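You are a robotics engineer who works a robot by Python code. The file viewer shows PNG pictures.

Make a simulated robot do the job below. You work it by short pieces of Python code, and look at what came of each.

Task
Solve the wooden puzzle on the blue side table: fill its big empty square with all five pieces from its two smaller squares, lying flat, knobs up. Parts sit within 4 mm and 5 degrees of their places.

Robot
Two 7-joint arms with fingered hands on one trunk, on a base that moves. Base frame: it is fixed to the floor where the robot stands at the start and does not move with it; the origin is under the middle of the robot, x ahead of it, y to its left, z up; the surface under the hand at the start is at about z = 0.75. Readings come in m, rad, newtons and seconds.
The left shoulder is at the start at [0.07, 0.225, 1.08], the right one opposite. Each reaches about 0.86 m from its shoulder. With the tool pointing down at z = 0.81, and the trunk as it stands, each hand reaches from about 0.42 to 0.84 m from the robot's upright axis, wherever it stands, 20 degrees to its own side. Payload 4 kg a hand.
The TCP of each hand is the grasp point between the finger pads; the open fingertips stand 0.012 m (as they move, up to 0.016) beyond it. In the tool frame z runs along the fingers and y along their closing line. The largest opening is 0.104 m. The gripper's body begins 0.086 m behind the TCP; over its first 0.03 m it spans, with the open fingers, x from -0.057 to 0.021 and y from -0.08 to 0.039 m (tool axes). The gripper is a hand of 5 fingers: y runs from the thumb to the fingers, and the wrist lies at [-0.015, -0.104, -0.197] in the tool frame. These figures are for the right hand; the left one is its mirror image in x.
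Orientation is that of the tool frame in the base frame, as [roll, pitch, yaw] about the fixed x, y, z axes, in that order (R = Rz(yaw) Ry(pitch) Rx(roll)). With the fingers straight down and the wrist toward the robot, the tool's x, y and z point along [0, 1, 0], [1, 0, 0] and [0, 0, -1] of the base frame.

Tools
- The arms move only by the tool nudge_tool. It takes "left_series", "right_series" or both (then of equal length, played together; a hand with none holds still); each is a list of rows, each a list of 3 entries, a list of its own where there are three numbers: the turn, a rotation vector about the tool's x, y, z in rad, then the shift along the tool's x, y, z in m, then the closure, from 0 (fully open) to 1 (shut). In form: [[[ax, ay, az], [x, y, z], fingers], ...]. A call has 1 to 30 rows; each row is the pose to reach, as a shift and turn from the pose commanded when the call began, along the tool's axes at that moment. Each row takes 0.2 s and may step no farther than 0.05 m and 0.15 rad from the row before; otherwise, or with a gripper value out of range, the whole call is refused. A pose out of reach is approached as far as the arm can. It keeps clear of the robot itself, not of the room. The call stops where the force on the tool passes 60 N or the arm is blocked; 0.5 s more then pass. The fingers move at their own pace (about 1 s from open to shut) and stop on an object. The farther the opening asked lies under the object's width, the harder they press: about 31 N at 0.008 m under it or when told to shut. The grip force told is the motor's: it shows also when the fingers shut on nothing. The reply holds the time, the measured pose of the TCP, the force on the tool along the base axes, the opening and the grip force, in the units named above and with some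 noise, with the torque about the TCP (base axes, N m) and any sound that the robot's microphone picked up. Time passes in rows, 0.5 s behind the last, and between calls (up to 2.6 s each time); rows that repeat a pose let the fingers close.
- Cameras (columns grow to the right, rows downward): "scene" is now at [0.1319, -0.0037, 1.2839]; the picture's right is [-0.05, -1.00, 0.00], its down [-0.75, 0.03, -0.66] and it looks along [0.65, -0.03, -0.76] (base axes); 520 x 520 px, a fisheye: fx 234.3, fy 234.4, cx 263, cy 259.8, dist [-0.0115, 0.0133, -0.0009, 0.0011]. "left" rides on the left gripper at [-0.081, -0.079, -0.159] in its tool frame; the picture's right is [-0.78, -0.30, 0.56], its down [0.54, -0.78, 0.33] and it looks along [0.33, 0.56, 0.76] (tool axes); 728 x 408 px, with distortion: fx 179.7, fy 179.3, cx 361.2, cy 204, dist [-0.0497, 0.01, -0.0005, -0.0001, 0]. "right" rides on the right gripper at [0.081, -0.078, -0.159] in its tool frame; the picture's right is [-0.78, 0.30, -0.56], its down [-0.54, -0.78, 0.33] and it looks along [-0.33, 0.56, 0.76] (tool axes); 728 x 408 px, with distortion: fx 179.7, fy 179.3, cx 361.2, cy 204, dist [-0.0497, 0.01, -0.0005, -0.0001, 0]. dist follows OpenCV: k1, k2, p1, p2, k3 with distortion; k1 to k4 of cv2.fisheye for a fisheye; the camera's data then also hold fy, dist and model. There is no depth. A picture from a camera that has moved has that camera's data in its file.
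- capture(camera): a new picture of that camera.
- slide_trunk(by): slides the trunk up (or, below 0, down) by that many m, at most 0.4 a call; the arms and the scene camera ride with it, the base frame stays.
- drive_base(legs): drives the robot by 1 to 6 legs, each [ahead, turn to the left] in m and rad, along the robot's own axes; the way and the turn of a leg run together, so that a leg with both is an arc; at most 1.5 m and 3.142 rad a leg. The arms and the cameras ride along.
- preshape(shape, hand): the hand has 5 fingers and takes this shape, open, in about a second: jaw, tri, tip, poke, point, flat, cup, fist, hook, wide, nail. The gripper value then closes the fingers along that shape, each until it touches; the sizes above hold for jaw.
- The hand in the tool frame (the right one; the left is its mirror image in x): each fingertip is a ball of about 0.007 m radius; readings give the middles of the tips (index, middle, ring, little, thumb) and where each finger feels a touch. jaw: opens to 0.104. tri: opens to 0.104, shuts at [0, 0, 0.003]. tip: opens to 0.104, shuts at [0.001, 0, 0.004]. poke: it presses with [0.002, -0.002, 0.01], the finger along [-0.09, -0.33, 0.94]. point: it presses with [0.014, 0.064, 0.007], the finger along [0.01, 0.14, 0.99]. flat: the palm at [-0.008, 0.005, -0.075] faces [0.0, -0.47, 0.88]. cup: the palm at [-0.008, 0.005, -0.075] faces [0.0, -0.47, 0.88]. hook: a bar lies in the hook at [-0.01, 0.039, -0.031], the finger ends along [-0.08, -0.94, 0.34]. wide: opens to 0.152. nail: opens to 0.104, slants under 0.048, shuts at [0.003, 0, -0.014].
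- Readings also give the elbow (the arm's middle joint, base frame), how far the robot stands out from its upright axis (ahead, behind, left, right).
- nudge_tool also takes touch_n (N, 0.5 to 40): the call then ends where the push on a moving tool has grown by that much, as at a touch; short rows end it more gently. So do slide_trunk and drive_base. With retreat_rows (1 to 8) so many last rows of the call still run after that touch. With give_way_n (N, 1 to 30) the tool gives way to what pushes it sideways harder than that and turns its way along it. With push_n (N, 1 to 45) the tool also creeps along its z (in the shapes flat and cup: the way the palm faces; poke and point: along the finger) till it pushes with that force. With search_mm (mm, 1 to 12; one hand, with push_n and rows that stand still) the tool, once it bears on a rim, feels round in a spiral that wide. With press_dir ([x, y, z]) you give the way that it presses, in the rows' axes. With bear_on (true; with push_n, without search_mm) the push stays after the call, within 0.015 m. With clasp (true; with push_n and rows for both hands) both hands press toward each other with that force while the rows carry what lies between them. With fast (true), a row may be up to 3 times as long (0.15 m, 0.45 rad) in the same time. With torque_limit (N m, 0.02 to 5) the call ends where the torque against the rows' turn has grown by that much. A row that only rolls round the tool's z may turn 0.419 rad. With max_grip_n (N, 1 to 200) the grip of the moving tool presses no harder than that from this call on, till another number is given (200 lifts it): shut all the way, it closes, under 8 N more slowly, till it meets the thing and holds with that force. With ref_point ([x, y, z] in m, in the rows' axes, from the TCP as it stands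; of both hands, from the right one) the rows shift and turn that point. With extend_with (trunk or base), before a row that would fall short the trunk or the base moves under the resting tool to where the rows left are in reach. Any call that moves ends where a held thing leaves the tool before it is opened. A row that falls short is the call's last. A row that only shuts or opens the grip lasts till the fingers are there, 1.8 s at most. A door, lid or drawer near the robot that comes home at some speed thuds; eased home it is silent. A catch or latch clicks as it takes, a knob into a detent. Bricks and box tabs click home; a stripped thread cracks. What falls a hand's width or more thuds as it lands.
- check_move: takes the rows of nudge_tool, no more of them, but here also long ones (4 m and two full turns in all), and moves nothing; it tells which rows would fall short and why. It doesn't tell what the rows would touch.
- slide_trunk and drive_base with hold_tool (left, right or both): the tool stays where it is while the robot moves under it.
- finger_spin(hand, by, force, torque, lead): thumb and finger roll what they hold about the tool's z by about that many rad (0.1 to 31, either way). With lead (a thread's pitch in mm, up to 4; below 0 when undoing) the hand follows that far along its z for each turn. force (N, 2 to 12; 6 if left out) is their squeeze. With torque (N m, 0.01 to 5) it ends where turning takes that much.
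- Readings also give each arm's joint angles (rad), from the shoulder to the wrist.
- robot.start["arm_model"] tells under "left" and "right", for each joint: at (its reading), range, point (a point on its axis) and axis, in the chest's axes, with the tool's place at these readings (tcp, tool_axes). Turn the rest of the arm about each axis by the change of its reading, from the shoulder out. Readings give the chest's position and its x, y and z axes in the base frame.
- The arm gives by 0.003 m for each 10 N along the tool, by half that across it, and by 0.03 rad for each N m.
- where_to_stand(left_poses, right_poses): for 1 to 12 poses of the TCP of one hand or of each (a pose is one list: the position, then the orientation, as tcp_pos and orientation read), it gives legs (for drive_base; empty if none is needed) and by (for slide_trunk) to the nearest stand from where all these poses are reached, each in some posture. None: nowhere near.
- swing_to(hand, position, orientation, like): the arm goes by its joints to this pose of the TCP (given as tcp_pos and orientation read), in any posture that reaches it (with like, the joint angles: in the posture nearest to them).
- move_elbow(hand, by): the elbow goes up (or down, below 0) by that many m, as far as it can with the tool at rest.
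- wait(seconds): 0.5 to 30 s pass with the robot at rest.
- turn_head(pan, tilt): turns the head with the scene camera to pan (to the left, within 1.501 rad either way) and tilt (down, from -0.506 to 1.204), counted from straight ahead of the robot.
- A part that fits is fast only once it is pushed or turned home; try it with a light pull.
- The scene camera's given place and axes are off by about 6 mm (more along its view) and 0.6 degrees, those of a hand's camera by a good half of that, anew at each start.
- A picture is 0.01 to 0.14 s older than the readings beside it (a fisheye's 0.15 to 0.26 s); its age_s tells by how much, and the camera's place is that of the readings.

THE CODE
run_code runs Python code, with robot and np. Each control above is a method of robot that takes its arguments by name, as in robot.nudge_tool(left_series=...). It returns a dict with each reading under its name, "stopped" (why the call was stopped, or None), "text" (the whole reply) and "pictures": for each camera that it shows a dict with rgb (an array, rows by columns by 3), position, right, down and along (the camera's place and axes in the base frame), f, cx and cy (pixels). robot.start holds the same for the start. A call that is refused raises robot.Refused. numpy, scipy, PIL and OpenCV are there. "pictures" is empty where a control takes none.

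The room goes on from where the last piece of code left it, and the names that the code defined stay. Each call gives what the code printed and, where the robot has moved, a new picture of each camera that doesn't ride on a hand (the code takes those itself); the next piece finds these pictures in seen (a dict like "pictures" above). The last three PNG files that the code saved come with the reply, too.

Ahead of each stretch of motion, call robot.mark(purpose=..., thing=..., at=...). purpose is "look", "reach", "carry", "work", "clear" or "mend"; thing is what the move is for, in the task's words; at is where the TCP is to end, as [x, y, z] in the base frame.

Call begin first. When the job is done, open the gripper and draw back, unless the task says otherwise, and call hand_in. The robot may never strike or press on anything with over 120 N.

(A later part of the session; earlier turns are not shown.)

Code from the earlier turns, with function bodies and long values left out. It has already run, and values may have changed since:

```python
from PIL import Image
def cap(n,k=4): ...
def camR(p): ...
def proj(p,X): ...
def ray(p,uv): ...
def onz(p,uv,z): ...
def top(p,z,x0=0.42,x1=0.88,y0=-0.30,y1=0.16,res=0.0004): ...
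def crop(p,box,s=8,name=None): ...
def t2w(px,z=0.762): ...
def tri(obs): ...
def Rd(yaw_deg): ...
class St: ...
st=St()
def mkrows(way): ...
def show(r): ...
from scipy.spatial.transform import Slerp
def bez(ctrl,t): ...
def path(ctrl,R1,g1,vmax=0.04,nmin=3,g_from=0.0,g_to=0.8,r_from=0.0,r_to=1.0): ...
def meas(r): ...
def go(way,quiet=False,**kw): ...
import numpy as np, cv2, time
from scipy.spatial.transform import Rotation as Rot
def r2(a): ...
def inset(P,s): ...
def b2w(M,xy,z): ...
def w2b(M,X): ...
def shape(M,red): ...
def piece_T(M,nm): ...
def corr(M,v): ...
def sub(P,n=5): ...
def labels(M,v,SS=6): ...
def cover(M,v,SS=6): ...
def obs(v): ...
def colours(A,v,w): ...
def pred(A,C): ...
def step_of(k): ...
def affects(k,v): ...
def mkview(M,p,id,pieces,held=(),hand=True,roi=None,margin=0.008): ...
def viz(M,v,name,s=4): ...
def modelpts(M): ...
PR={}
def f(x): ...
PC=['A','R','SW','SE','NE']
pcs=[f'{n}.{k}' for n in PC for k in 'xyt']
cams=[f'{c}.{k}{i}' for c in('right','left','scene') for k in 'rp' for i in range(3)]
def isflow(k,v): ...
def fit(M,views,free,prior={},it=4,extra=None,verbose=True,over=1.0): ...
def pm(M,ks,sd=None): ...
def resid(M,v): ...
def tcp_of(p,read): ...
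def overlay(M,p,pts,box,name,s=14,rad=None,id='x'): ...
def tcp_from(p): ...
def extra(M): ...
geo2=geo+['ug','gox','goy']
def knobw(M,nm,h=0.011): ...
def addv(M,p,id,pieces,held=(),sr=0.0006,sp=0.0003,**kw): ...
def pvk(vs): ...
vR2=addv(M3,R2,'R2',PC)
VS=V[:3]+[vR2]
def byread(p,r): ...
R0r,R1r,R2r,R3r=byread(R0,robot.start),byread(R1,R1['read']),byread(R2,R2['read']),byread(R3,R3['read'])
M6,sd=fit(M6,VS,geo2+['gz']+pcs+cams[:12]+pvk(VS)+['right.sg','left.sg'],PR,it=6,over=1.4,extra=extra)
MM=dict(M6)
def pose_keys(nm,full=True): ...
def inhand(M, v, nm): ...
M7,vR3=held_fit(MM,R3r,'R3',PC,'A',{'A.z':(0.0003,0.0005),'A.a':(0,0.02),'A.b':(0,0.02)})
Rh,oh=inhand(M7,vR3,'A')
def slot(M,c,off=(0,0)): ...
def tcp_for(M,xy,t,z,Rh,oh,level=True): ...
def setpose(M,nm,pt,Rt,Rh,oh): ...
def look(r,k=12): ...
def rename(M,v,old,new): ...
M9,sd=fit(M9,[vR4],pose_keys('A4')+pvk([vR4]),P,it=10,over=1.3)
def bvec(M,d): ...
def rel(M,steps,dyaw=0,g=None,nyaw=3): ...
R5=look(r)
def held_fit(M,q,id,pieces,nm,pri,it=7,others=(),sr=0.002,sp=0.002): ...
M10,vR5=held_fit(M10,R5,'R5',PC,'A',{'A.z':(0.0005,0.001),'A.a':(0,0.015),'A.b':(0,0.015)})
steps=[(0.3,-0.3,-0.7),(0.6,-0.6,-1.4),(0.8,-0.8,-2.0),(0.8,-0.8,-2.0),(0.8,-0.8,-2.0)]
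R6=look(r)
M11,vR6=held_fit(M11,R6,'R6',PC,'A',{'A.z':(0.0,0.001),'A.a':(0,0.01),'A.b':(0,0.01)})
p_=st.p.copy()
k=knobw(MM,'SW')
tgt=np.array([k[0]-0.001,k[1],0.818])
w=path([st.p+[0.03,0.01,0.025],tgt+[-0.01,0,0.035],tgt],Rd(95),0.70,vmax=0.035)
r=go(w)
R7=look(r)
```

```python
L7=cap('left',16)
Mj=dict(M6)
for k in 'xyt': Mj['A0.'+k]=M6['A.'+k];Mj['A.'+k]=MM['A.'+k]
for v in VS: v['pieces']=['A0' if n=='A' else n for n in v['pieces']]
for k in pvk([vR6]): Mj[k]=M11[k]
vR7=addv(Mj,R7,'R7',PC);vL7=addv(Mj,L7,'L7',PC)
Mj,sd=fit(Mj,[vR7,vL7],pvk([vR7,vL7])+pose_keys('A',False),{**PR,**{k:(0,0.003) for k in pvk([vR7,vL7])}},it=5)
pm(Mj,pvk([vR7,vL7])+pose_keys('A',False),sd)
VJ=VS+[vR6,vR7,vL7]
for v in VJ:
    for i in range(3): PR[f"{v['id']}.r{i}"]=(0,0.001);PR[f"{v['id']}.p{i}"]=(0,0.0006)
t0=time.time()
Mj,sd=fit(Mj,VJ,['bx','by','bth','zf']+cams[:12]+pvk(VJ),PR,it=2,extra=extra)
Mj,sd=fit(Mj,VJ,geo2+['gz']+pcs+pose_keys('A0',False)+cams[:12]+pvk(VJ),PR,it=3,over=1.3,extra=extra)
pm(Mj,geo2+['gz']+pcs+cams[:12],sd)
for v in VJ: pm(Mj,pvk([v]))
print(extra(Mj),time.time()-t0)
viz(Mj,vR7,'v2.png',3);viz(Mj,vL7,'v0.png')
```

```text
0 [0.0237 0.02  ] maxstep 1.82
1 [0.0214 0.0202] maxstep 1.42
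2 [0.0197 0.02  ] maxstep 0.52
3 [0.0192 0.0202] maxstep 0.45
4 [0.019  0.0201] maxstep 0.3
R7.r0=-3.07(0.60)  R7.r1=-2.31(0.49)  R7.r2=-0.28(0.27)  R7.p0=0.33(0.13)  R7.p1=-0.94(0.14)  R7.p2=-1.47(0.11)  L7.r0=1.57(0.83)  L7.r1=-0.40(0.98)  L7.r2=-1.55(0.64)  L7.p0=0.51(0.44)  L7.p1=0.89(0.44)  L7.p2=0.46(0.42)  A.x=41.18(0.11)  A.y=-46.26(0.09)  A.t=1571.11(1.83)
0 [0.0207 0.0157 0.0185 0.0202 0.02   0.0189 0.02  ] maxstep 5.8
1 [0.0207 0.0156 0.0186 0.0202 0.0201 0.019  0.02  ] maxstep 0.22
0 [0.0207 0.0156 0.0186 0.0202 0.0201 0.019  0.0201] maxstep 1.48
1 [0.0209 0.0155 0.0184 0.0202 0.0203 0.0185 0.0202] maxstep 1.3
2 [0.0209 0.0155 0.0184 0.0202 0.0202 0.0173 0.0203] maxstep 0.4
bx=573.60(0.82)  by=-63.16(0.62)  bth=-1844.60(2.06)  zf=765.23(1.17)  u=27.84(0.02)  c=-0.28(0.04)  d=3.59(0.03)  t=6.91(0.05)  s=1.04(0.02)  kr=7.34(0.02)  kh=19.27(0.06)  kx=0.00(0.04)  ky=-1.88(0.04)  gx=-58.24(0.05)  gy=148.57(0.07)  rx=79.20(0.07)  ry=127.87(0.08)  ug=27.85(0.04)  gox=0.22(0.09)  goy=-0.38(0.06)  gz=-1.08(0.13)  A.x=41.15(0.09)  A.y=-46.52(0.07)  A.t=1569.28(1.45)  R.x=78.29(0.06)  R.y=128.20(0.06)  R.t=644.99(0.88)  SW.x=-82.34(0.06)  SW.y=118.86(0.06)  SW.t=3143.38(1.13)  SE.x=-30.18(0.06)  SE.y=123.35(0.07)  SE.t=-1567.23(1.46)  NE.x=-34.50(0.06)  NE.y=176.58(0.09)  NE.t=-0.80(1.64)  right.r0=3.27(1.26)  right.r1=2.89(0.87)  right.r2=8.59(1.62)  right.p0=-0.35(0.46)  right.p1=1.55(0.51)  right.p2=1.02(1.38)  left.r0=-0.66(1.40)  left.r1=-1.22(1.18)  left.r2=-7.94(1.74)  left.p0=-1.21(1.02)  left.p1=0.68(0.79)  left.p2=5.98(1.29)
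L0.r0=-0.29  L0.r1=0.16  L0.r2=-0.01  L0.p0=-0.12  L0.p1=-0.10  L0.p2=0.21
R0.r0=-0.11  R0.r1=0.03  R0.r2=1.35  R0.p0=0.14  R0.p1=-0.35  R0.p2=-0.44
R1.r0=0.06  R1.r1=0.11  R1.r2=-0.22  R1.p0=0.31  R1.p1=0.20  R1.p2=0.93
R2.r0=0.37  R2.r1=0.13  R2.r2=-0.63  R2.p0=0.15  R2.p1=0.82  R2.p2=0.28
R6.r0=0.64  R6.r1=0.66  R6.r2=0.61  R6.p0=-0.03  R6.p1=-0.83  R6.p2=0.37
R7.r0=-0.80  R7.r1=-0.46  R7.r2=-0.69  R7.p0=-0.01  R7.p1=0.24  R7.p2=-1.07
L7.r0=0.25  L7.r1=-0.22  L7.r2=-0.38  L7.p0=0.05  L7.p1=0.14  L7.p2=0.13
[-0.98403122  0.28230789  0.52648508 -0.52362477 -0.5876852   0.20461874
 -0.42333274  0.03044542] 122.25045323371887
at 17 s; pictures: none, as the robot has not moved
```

View /workdir/runs/start0/v2.png

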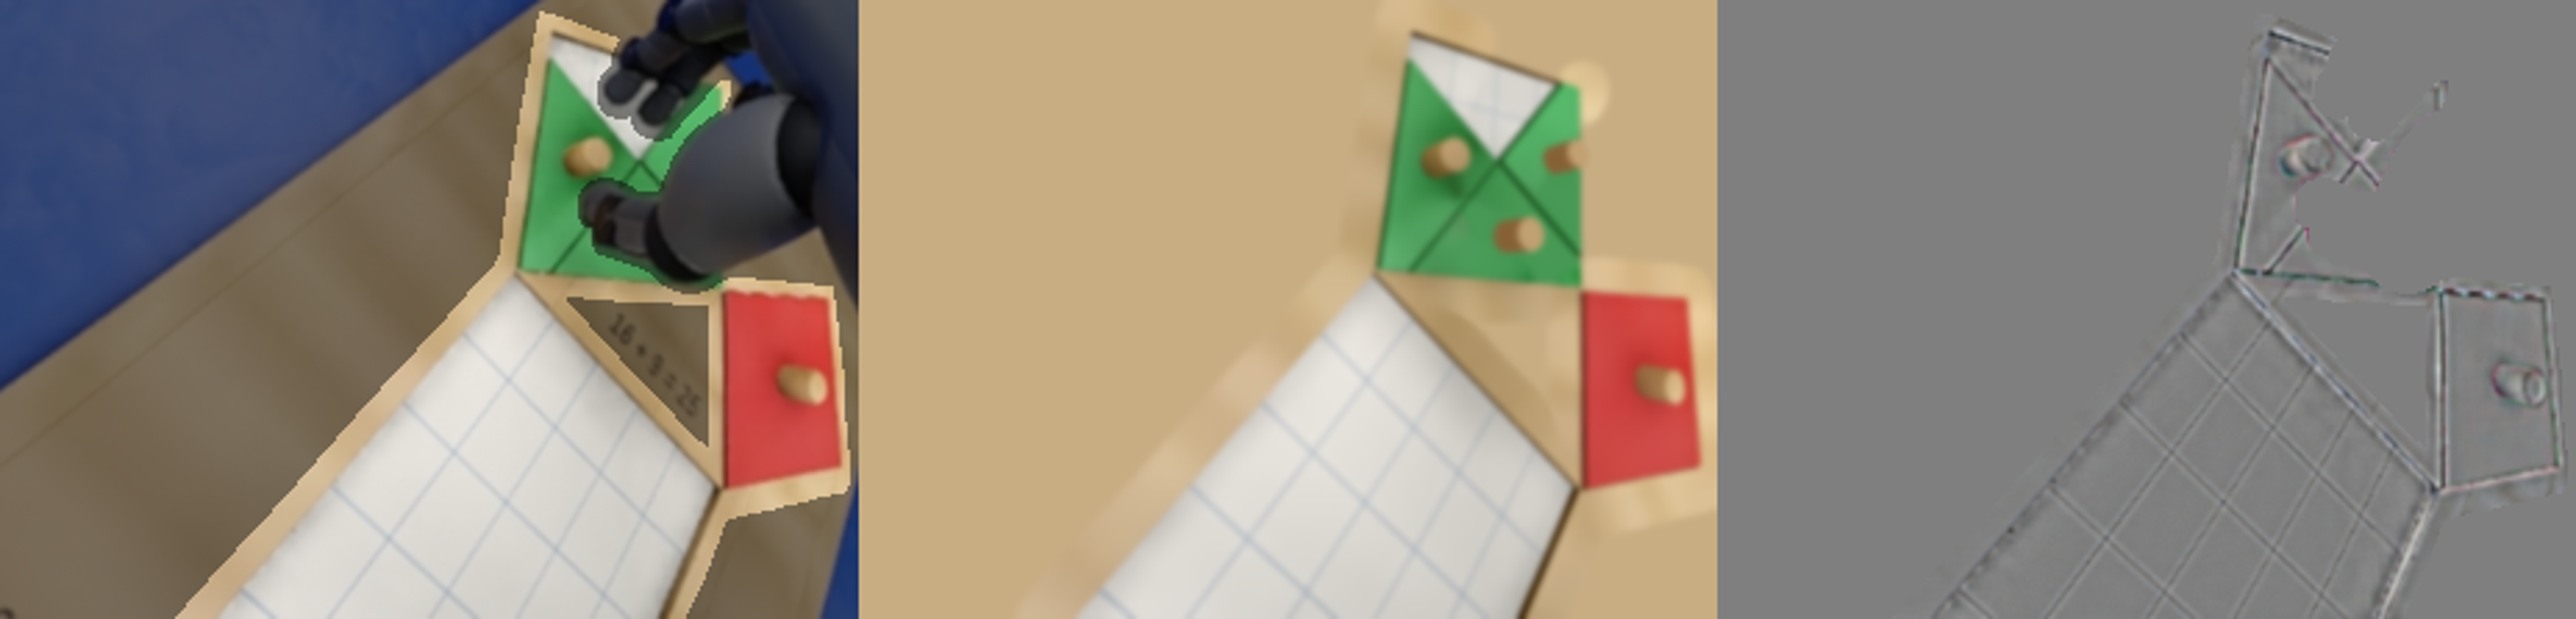

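View /workdir/runs/start0/v0.png

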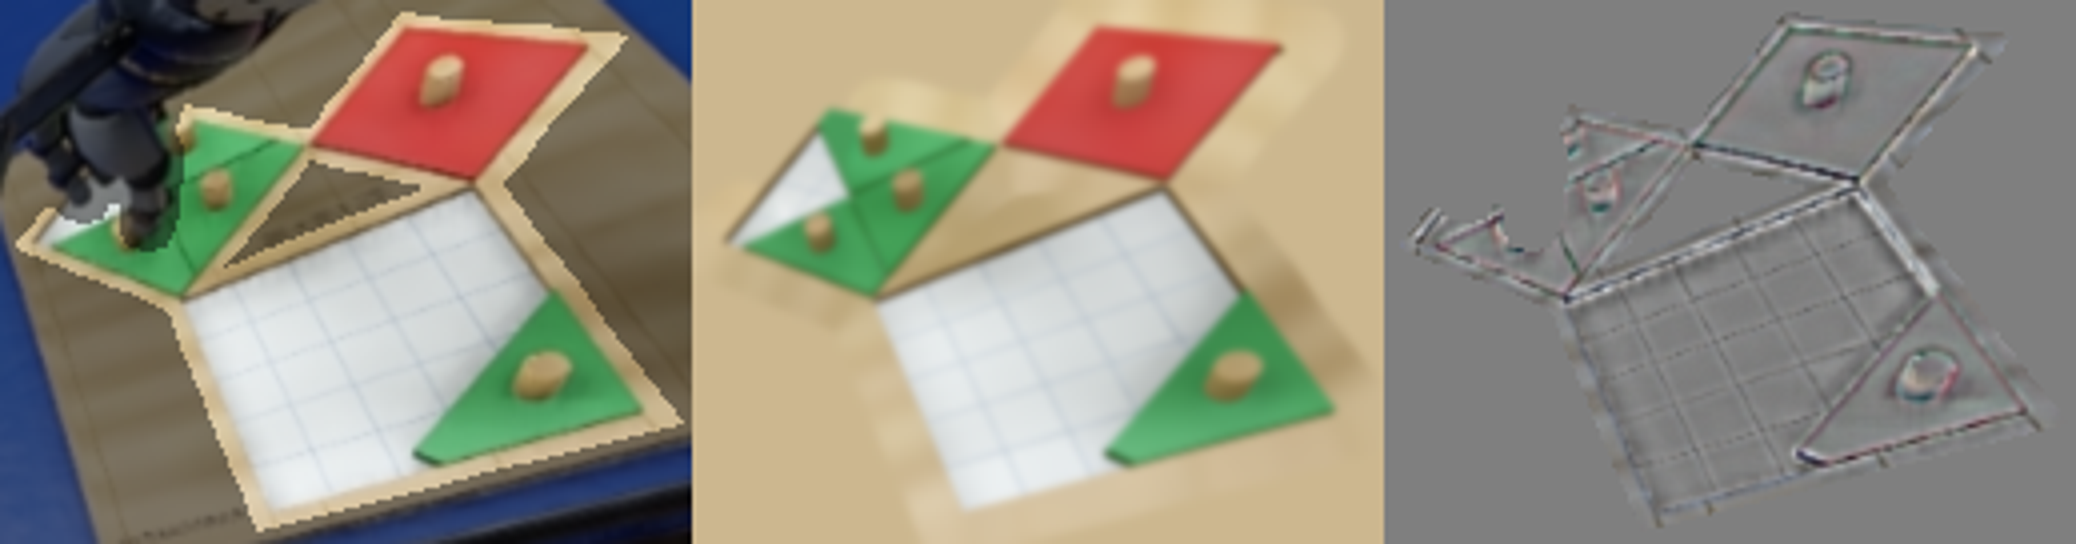

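```python
MM=dict(Mj)
def knob_tool(M,v,nm,h=0.012):
    Rh,oh=inhand(M,v,nm);Q,k=shape(M,nm[0]=='R');return Rh.apply(np.r_[k,M['t']+h])+oh
Mt=dict(MM)
for k in 'xytzab': Mt['A.'+k]=M7['A.'+k]
for k in 'rp':
    for i in range(3): Mt[f'R3.{k}{i}']=MM[f'R2.{k}{i}']
Mt,v3=held_fit(Mt,R3r,'R3',PC,'A',{'A.z':(0.0,0.0004),'A.a':(0,0.005),'A.b':(0,0.005)})
KT0=knob_tool(Mt,v3,'A');print('knob in grip',KT0,'before closing',knob_tool(MM,vR2,'A0'))
kt=knob_tool(MM,vR7,'SW');print('now',kt)
print('tcp now',R7['tcp'],'cmd',st.p,'want',R7['tcp']+R7['Rt'].apply(kt-KT0))
```

```text
A.x=-20.55(0.10)  A.y=-4.41(0.14)  A.t=1031.31(3.18)  A.z=0.24(0.23)  A.a=2.35(4.46)  A.b=2.05(4.44)
R3.r0=0.72  R3.r1=0.51  R3.r2=-0.46  R3.p0=-0.01  R3.p1=0.91  R3.p2=0.42
knob in grip [-5.37099538e-05  1.99004815e-04  3.48631321e-03] before closing [-0.0001727   0.00146835  0.00390348]
now [-0.00230692  0.00240287  0.03541942]
tcp now [ 0.7105 -0.0146  0.8189] cmd [ 0.71005466 -0.01493314  0.818     ] want [ 0.71290022 -0.01661587  0.78696518]
at 17 s; pictures: none, as the robot has not moved
```

```python
def grasp(q,v,nm,M,grip=9):
    kt=knob_tool(M,v,nm);d=q['Rt'].apply(kt-KT0);tgt=st.p+d;print('shift',d)
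    w=path([tgt+[0,0,0.018],tgt],st.R,0.74,vmax=0.012)
    w+=[(tgt,st.R,0.78),(tgt,st.R,1.0),(tgt,st.R,1.0)]
    r=go(w,max_grip_n=grip);print(r.get('right_mean force'));return r
r=grasp(R7,vR7,'SW',MM)
R8=look(r);crop(R8,(280,160,410,300),9,'a8.png')
M12=dict(MM)
M12,vR8=held_fit(M12,R8,'R8',PC,'SW',{'SW.z':(0.0,0.0004),'SW.a':(0,0.008),'SW.b':(0,0.008)})
Rh,oh=inhand(M12,vR8,'SW');print(np.degrees(Rh.as_euler('xyz')),oh,knob_tool(M12,vR8,'SW'))
```

```text
shift [ 0.00240022 -0.00201587 -0.03193482]
stopped None
t 19.9
right_tcp_pos [0.7117, -0.0163, 0.7866]
right_orientation [-3.139, -0.001, 1.661]
right_wrist_force [1.6, -0.4, 0.1]
right_moment [0.01, 0.02, -0.04]
right_grip_width 0.0077
right_gripper_force 7.8
right_fingertips [[0.0095, 0.0102, 0.0039], [-0.0076, 0.0107, 0.004], [-0.025, -0.0064, -0.0612], [-0.0358, -0.0079, -0.0669], [-0.0004, -0.0122, 0.0023]]
right_joint angles [1.286, 0.159, -1.349, 1.023, -2.372, 1.112, -2.285]
right_elbow [0.3874, -0.2565, 0.9917]
robot x, y, heading [0.0049, -0.0032, -0.001]
chest position [-0.0002, -0.0001, 1.0792]
right_touch [[0.0052, 0.0066, 0.0038], [-0.0053, 0.0071, 0.0034], None, None, [0.0009, -0.006, 0.0032]]
cmd [ 0.7125 -0.0169  0.7861] [180.   0.  95.]
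[1.24, -0.05, 0.45]
SW.x=-82.74(0.12)  SW.y=118.06(0.14)  SW.t=3142.64(2.43)  SW.z=0.40(0.28)  SW.a=4.91(5.83)  SW.b=-4.23(5.78)
R8.r0=-0.98  R8.r1=-2.33  R8.r2=-0.11  R8.p0=1.32  R8.p1=-0.57  R8.p2=-0.85
[179.68612997  -0.28187158  20.71910563] [ 0.00122453 -0.00202984  0.02226453] [ 0.00068516 -0.00032988  0.00334481]
at 20 s; pictures: scene, a8.png
```

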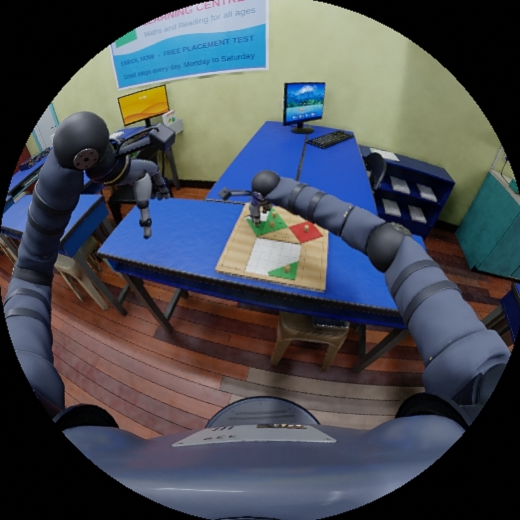

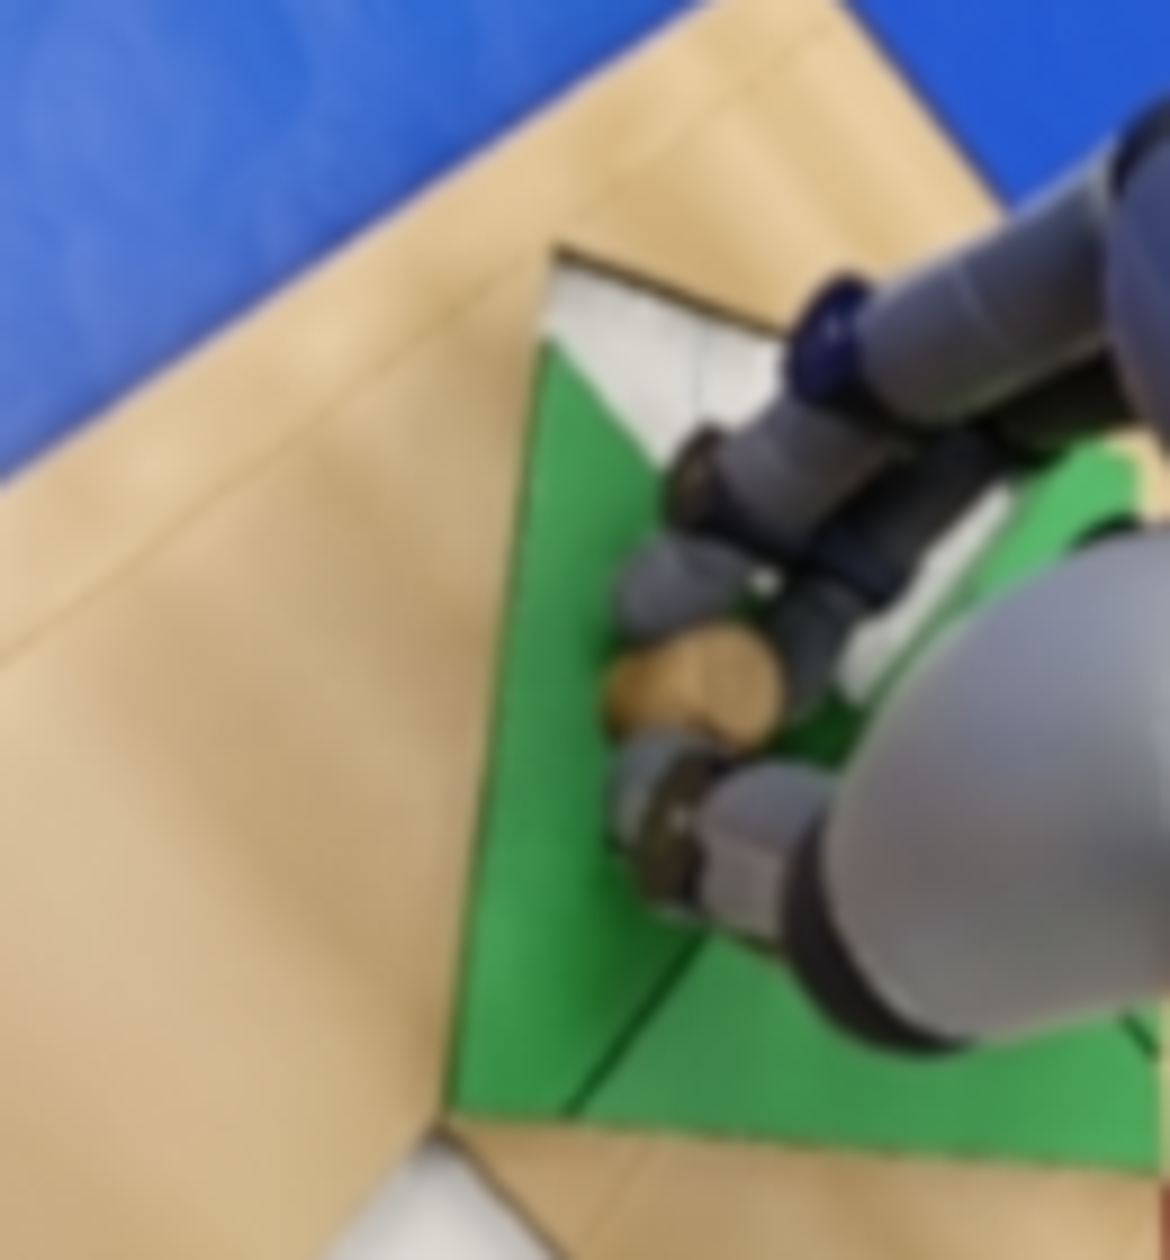

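```python
def carry_way(pt,Rt,up=0.036,vmax=0.03):
    # straight up out of the pocket, over the knobs, straight down: one smooth way
    p0=st.p.copy();zt=p0[2]+up+0.006
    d=pt-p0;d[2]=0;L=np.linalg.norm(d);e=d/L
    a=np.array([p0[0],p0[1],zt]);b=np.array([pt[0],pt[1],zt]);rr=0.024
    pts=[p0+[0,0,z] for z in np.linspace(0,zt-rr-p0[2],20)]
    pts+=[bez([a-[0,0,rr],a,a+e*rr],t) for t in np.linspace(0,1,30)[1:]]
    pts+=[a+e*s_ for s_ in np.linspace(rr,L-rr,30)[1:]]
    r2_=min(rr,zt-pt[2]-0.004)
    pts+=[bez([b-e*rr,b,b-[0,0,r2_]],t) for t in np.linspace(0,1,30)[1:]]+[pt]
    pts=np.array(pts);s=np.r_[0,np.cumsum(np.linalg.norm(np.diff(pts,axis=0),axis=1))]
    n=int(np.ceil(1.57*s[-1]/vmax));sl=Slerp([0,1],Rot.concatenate([st.R,Rt]));way=[]
    for i in range(1,n+1):
        f=0.5-0.5*np.cos(np.pi*i/n);p=np.array([np.interp(f*s[-1],s,pts[:,k]) for k in range(3)])
        way.append((p,sl(float(np.clip((f*s[-1]-0.02)/(s[-1]-0.03),0,1))),st.g))
    return way
xy,t=slot(MM,'ne',(0.0025,0.0018))
pt,Rt=tcp_for(MM,xy,t,0.010,Rh,oh,level=False);print(pt,np.degrees(Rt.as_euler('xyz')))
robot.mark(purpose='carry',thing='green piece to the far right corner of the big square',at=list(map(float,pt-[0,0,0.010])))
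w=carry_way(pt,Rt)
print(len(w),[tuple(np.round((q[0]-st.p)*1000)) for q in w],robot.check_move(right_series=mkrows(w))['text'])
r=go(w)
R9=look(r);crop(R9,(280,160,410,300),9,'a9.png')
M13=dict(MM);setpose(M13,'SW',R9['tcp'],R9['Rt'],Rh,oh);pm(M13,pose_keys('SW'));print(xy,t)
M13,vR9=held_fit(M13,R9,'R9',PC,'SW',{'SW.z':(M13['SW.z'],0.0007),'SW.a':(M13['SW.a'],0.015),'SW.b':(M13['SW.b'],0.015)},it=9)
Rh2,oh2=inhand(M13,vR9,'SW');print(np.degrees(Rh2.as_euler('xyz')),oh2,knob_tool(M13,vR9,'SW'))
viz(M13,vR9,'v2.png')
```

```text
[ 0.60154001 -0.11620039  0.79749025] [180.           0.          95.02980206]
11 [(np.float64(0.0), np.float64(0.0), np.float64(4.0)), (np.float64(0.0), np.float64(0.0), np.float64(16.0)), (np.float64(-3.0), np.float64(-3.0), np.float64(34.0)), (np.float64(-20.0), np.float64(-18.0), np.float64(42.0)), (np.float64(-40.0), np.float64(-36.0), np.float64(42.0)), (np.float64(-62.0), np.float64(-55.0), np.float64(42.0)), (np.float64(-83.0), np.float64(-74.0), np.float64(42.0)), (np.float64(-101.0), np.float64(-90.0), np.float64(41.0)), (np.float64(-110.0), np.float64(-98.0), np.float64(27.0)), (np.float64(-111.0), np.float64(-99.0), np.float64(16.0)), (np.float64(-111.0), np.float64(-99.0), np.float64(11.0))] every row is in reach
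right fingertips at the last pose, as now bent (base frame): [[0.61, -0.106, 0.794], [0.612, -0.123, 0.794], [0.596, -0.142, 0.859], [0.596, -0.153, 0.865], [0.589, -0.117, 0.795]]
stopped None
t 22.5
right_tcp_pos [0.602, -0.117, 0.7975]
right_orientation [-3.139, -0.002, 1.661]
right_wrist_force [1.0, 1.2, -0.3]
right_moment [0.0, -0.02, 0.01]
right_grip_width 0.0066
right_gripper_force 7.0
right_fingertips [[0.0095, 0.0102, 0.0039], [-0.0086, 0.0086, 0.0031], [-0.0251, -0.0048, -0.0658], [-0.0372, -0.006, -0.0704], [-0.0004, -0.0122, 0.0023]]
right_joint angles [1.196, 0.625, -1.328, 1.733, -2.412, 1.279, -2.103]
right_elbow [0.3317, -0.4006, 0.9814]
robot x, y, heading [0.0049, -0.0032, -0.001]
chest position [0.0011, -0.0008, 1.0798]
right_touch [[0.0063, 0.0061, 0.0044], [-0.005, 0.0063, 0.0045], None, None, [0.001, -0.0061, 0.0034]]
cmd [ 0.6015 -0.1162  0.7975] [180.     0.    95.03]
SW.x=43.71  SW.y=39.61  SW.t=-3140.68  SW.z=10.01  SW.a=7.45  SW.b=-4.00
[0.04308271 0.03891127] 3.141592653589793
SW.x=43.17(0.11)  SW.y=39.65(0.18)  SW.t=-3148.56(3.70)  SW.z=10.82(0.35)  SW.a=63.05(8.34)  SW.b=-30.16(7.46)
R9.r0=1.74  R9.r1=-2.43  R9.r2=4.12  R9.p0=0.99  R9.p1=-0.13  R9.p2=-0.87
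[176.46668622  -2.03542019  21.14403006] [ 0.00139881 -0.00185797  0.02245199] [ 0.0017734  -0.00094597  0.00347399]
at 23 s; pictures: scene, a9.png
```

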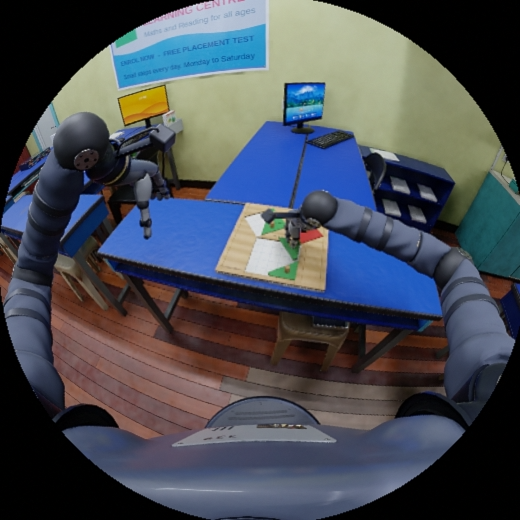

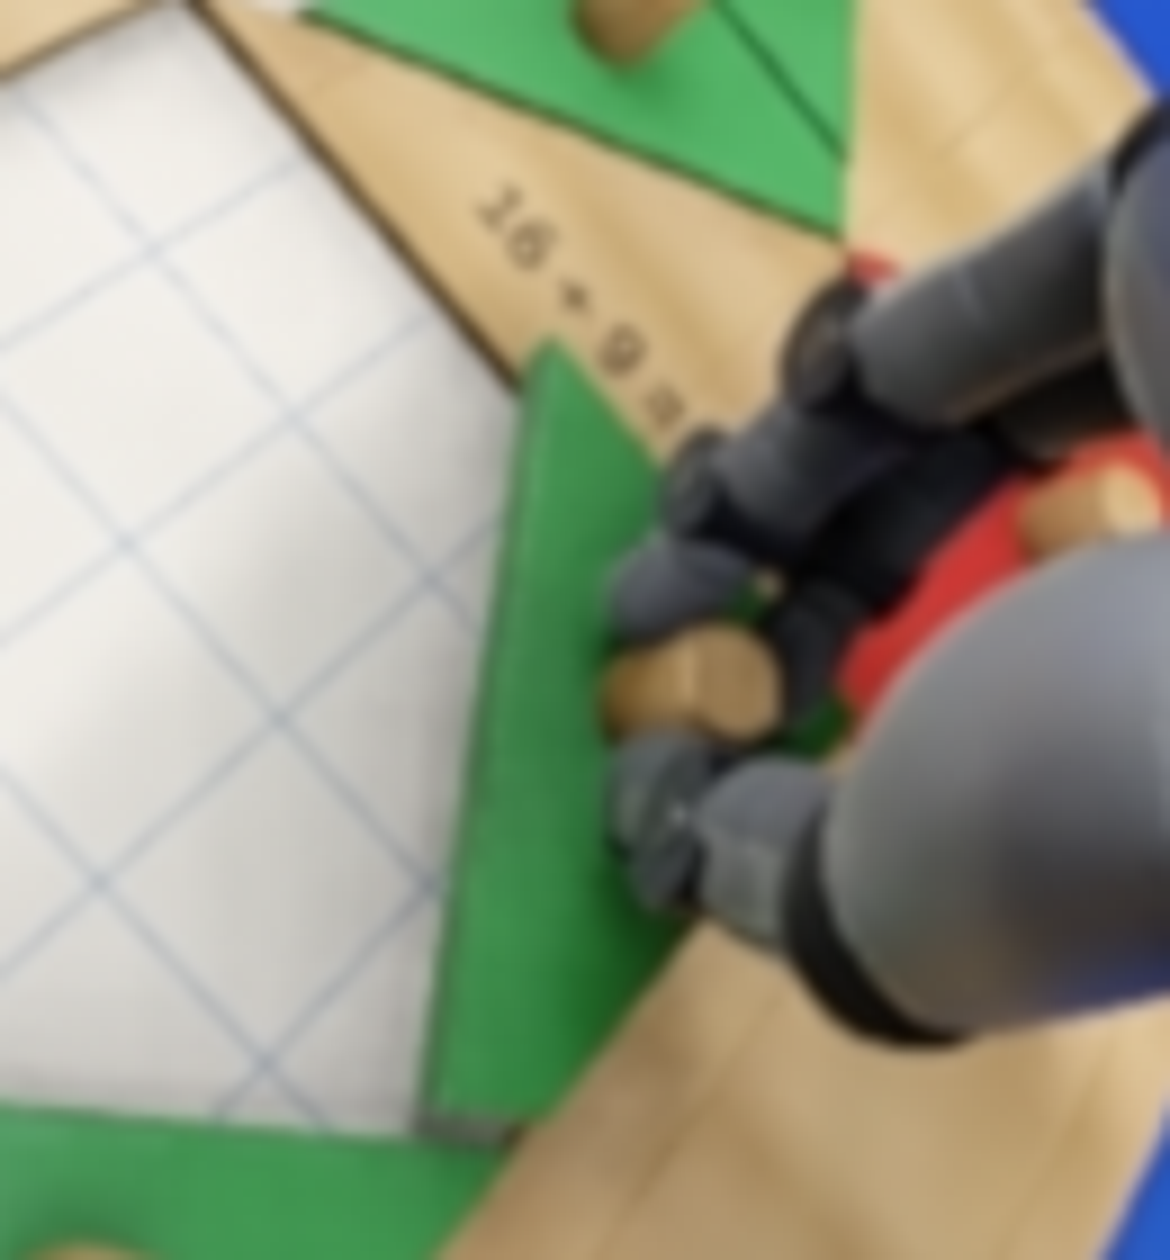

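View /workdir/runs/start0/v2.png

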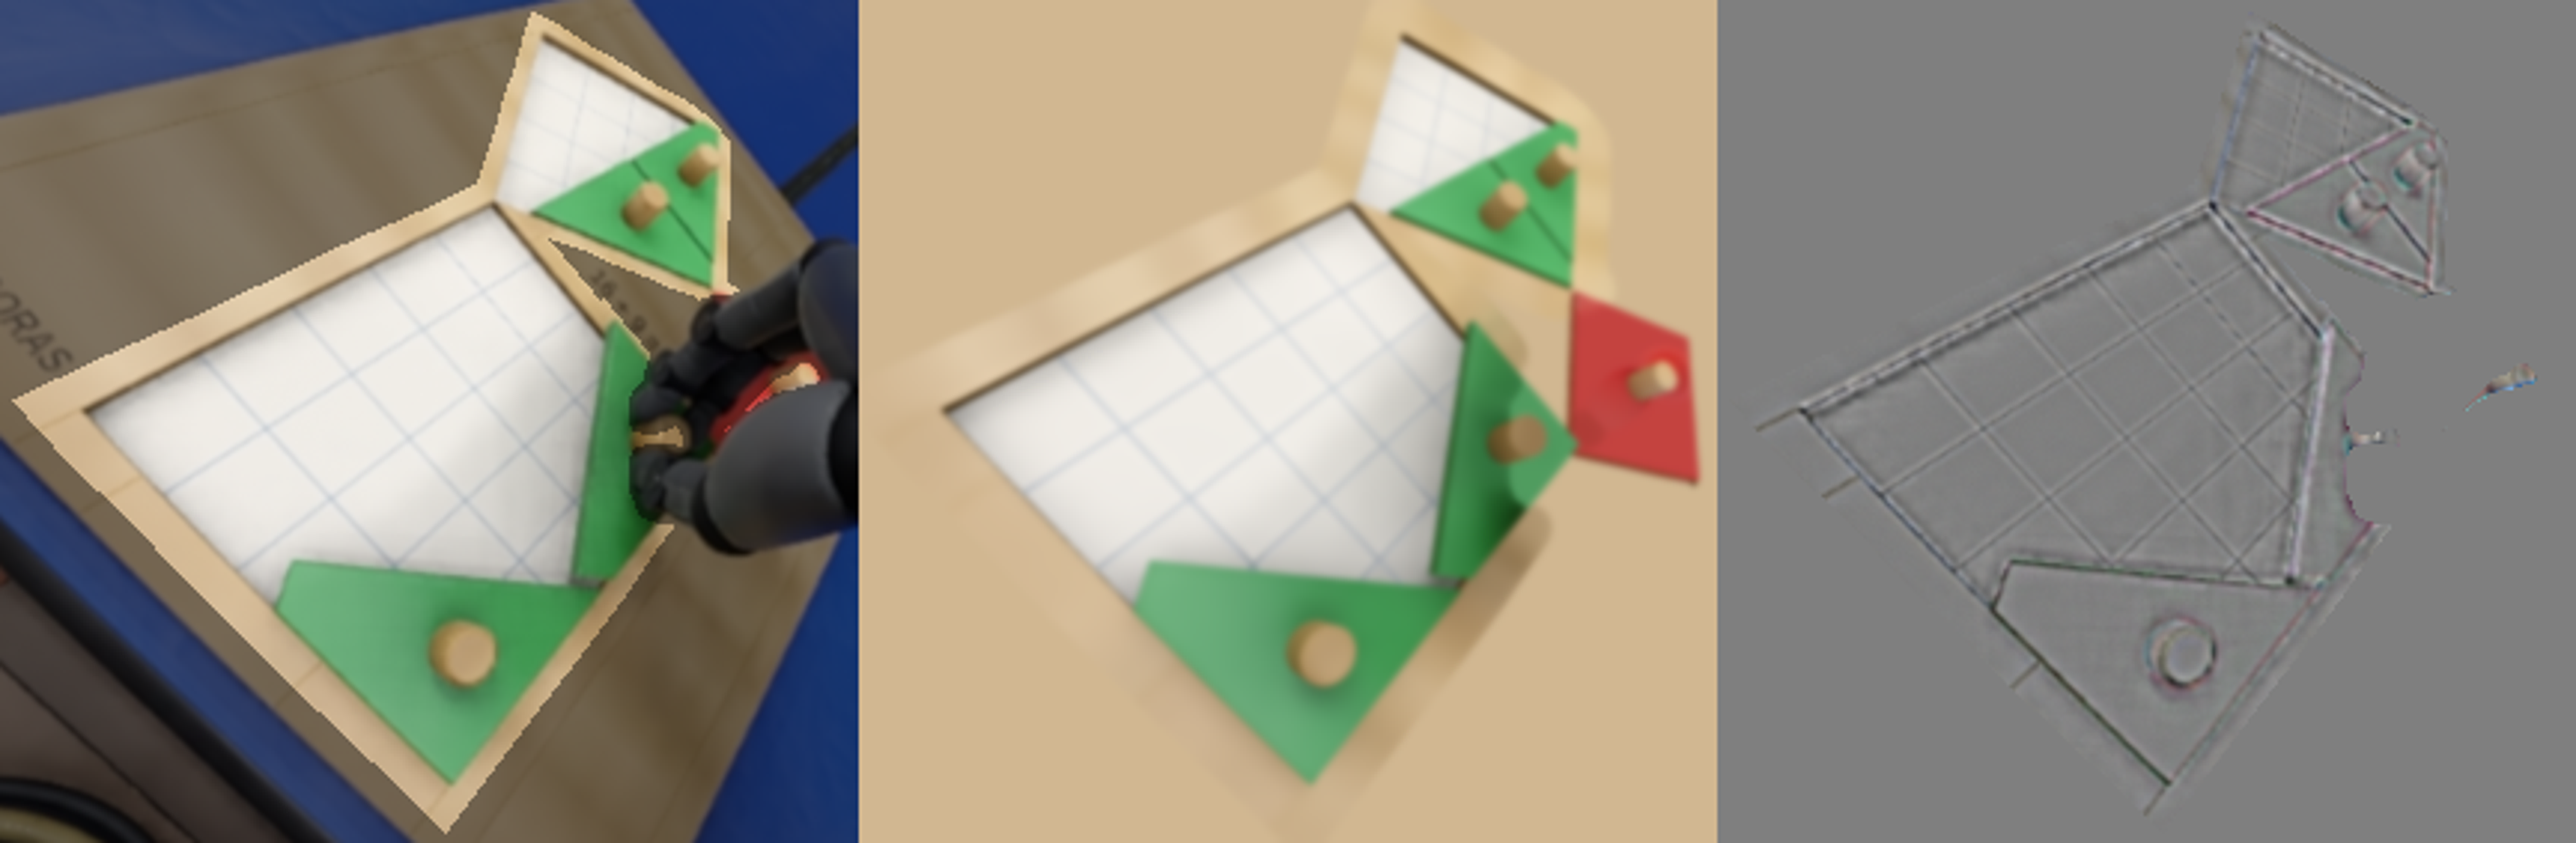

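```python
def seat(M,dx,dy,dz,dyaw=0,pre=(0,0),touch=5):
    # down into the pocket first, then into the corner
    px,py=pre
    steps=[(px*.5,py*.5,-0.2*dz),(px,py,-0.48*dz),(px,py,-0.70*dz)]
    for f,g in ((0.15,0.80),(0.4,0.86),(0.65,0.90),(0.85,0.95),(1,1),(1,1),(1,1)):
        steps.append((px+(dx-px)*f,py+(dy-py)*f,-g*dz))
    r=go(rel(M,steps,dyaw,nyaw=2),touch_n=touch);print('mean',r.get('right_mean force'));return r
r=seat(MM,4.2,2.8,11.8,0.2)
R10=look(r);crop(R10,(280,160,410,300),9,'a10.png')
M14=dict(M13);M14.update({'SW.x':0.0461,'SW.y':0.0413,'SW.z':0,'SW.a':0,'SW.b':0})
for k in 'rp':
    for i in range(3): M14[f'R10.{k}{i}']=M13[f'R9.{k}{i}']
M14,vR10=held_fit(M14,R10,'R10',PC,'SW',{'SW.z':(0,0.001),'SW.a':(0,0.01),'SW.b':(0,0.01)},others=pose_keys('A',False))
```

```text
stopped None
t 24.7
right_tcp_pos [0.6029, -0.1209, 0.786]
right_orientation [-3.139, -0.002, 1.661]
right_wrist_force [0.1, 1.6, -0.3]
right_moment [0.01, 0.02, -0.02]
right_grip_width 0.0086
right_gripper_force 6.5
right_fingertips [[0.0095, 0.0102, 0.0039], [-0.0093, 0.0107, 0.0033], [-0.0251, -0.0048, -0.0658], [-0.0372, -0.006, -0.0704], [0.0006, -0.0112, 0.0018]]
right_joint angles [1.155, 0.627, -1.312, 1.719, -2.438, 1.26, -2.119]
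right_elbow [0.3267, -0.4032, 0.9711]
robot x, y, heading [0.0049, -0.0032, -0.001]
chest position [0.0, 0.0001, 1.0808]
right_touch [[0.0044, 0.0056, 0.004], [-0.0054, 0.0064, 0.0039], None, None, [0.0008, -0.0054, 0.0016]]
cmd [ 0.6031 -0.121   0.7857] [180.     0.    95.23]
mean [0.51, 0.93, -0.28]
SW.x=45.95(0.09)  SW.y=40.99(0.17)  SW.t=-3144.44(3.10)  SW.z=0.82(0.35)  SW.a=21.81(6.82)  SW.b=-26.52(6.41)  A.x=40.54(0.05)  A.y=-46.40(0.03)  A.t=1566.82(0.72)
R10.r0=1.78  R10.r1=1.74  R10.r2=4.84  R10.p0=0.15  R10.p1=-0.57  R10.p2=-0.51
at 25 s; pictures: scene, a10.png
```

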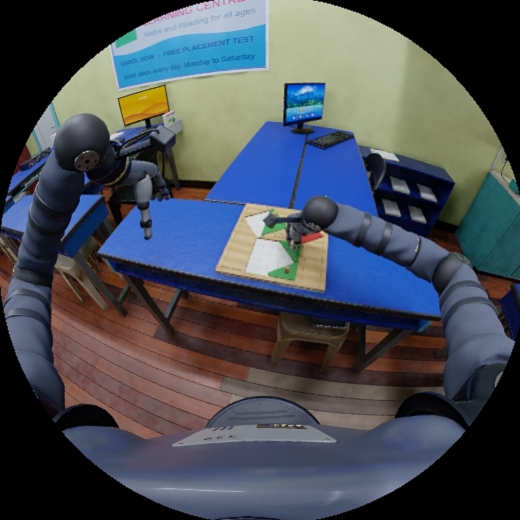

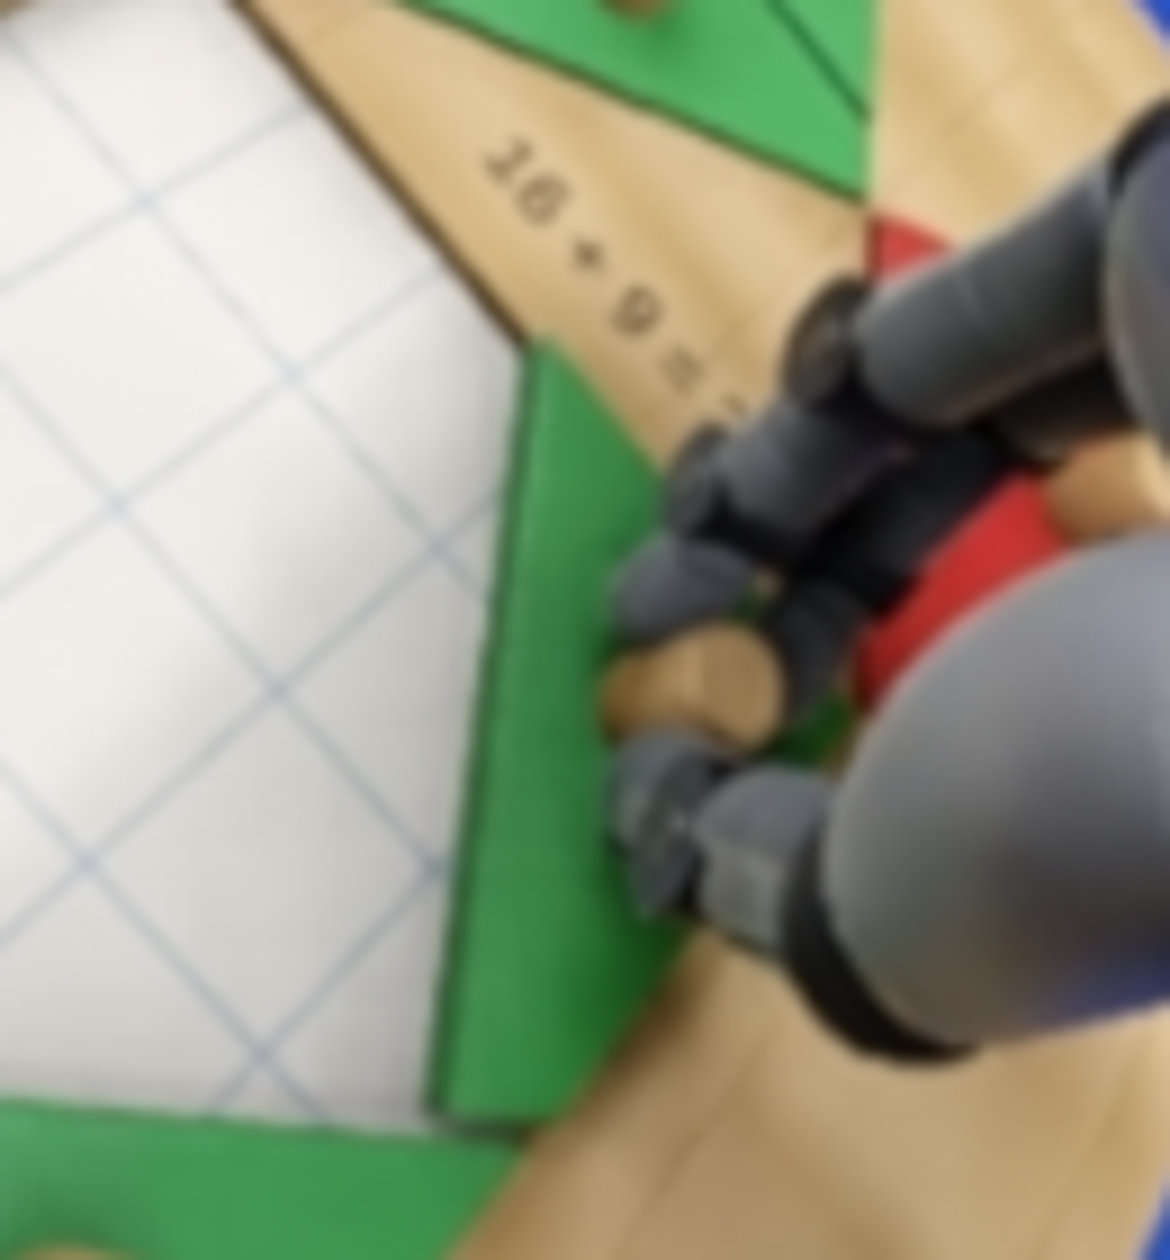

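```python
r=go(rel(MM,[(0,0.5,-0.7),(0.1,1.0,-1.4),(0.1,1.0,-1.4),(0.1,1.0,-1.4)]),quiet=True);print(r['right_tcp_pos'],r.get('right_mean force'))
def release(thing):
    robot.mark(purpose='clear',thing=thing,at=list(map(float,st.p+[0,0,0.03])))
    p_=st.p.copy()
    return go([(p_,st.R,0.72),(p_+[0,0,0.006],st.R,0.70),(p_+[0,0,0.018],st.R,0.70),(p_+[0.002,0.001,0.032],st.R,0.70)],quiet=True)
def hover(nm,thing,yaw=95):
    k=knobw(MM,nm);tgt=np.array([k[0]+0.0003,k[1]-0.0003,0.818])
    robot.mark(purpose='reach',thing=thing,at=[float(tgt[0]),float(tgt[1]),0.787])
    d=(tgt-st.p)*[1,1,0]
    w=path([st.p+0.15*d+[0,0,0.02],tgt-0.08*d+[0,0,0.028],tgt],Rd(yaw),0.70,vmax=0.035)
    c=robot.check_move(right_series=mkrows(w))['text'];print(len(w),c[:40]);assert c.startswith('every')
    return go(w)
assert np.linalg.norm(r.get('right_mean force',[0,0,0]))<8
MM.update({'SW.x':0.046,'SW.y':0.0414,'SW.t':np.pi,'SW.z':0,'SW.a':0,'SW.b':0})
release('green piece in the far right corner')
r=hover('SE','middle green piece in the green square')
R11=look(r);Image.fromarray(R11['rgb'].astype(np.uint8)).crop((160,100,480,408)).resize((1280,1232),Image.BICUBIC).save('a11.png')
L11=cap('left',16)
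vR11=addv(MM,R11,'R11',PC,sr=0.002,sp=0.002);vL11=addv(MM,L11,'L11',PC,sr=0.002,sp=0.002)
fr=pvk([vR11,vL11])+[f'{n}.{k}' for n in ('A','SW','SE','NE') for k in 'xyt']
M15,sd=fit(MM,[vR11,vL11],fr,PR,it=7,verbose=False,over=1.2);pm(M15,fr,sd)
print(knob_tool(M15,vR11,'SE'))
```

```text
[0.604, -0.1213, 0.7859] [-1.71, 2.04, 1.01]
6 every row is in reach
right fingertips a
stopped None
t 29.5
right_tcp_pos [0.7005, -0.0659, 0.8177]
right_orientation [-3.138, 0.001, 1.661]
right_wrist_force [0.0, -0.1, -0.3]
right_moment [-0.04, 0.05, 0.02]
right_grip_width 0.0317
right_gripper_force 0.1
right_fingertips [[0.0086, 0.0225, 0.0038], [-0.0088, 0.023, 0.0038], [-0.0247, -0.0071, -0.0563], [-0.0352, -0.0077, -0.062], [-0.0006, -0.0239, 0.0029]]
right_joint angles [1.297, 0.319, -1.307, 1.21, -2.337, 1.18, -2.307]
right_elbow [0.3786, -0.3082, 1.0019]
robot x, y, heading [0.0049, -0.0032, -0.001]
chest position [0.0, -0.0, 1.0808]
cmd [ 0.7013 -0.0659  0.818 ] [180.   0.  95.]
R11.r0=2.69(0.52)  R11.r1=-0.64(0.52)  R11.r2=1.62(0.36)  R11.p0=1.30(0.14)  R11.p1=0.60(0.12)  R11.p2=-1.14(0.07)  L11.r0=-0.52(0.75)  L11.r1=0.16(0.89)  L11.r2=-0.40(0.63)  L11.p0=-0.06(0.41)  L11.p1=-0.14(0.40)  L11.p2=0.22(0.37)  A.x=41.27(0.10)  A.y=-46.34(0.09)  A.t=1573.13(1.87)  SW.x=46.14(0.04)  SW.y=41.00(0.04)  SW.t=3140.12(0.84)  SE.x=-29.92(0.05)  SE.y=123.31(0.07)  SE.t=-1572.59(1.94)  NE.x=-34.40(0.07)  NE.y=176.97(0.12)  NE.t=0.26(2.23)
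[0.00049086 0.00065885 0.03496092]
at 30 s; pictures: scene, a11.png
```

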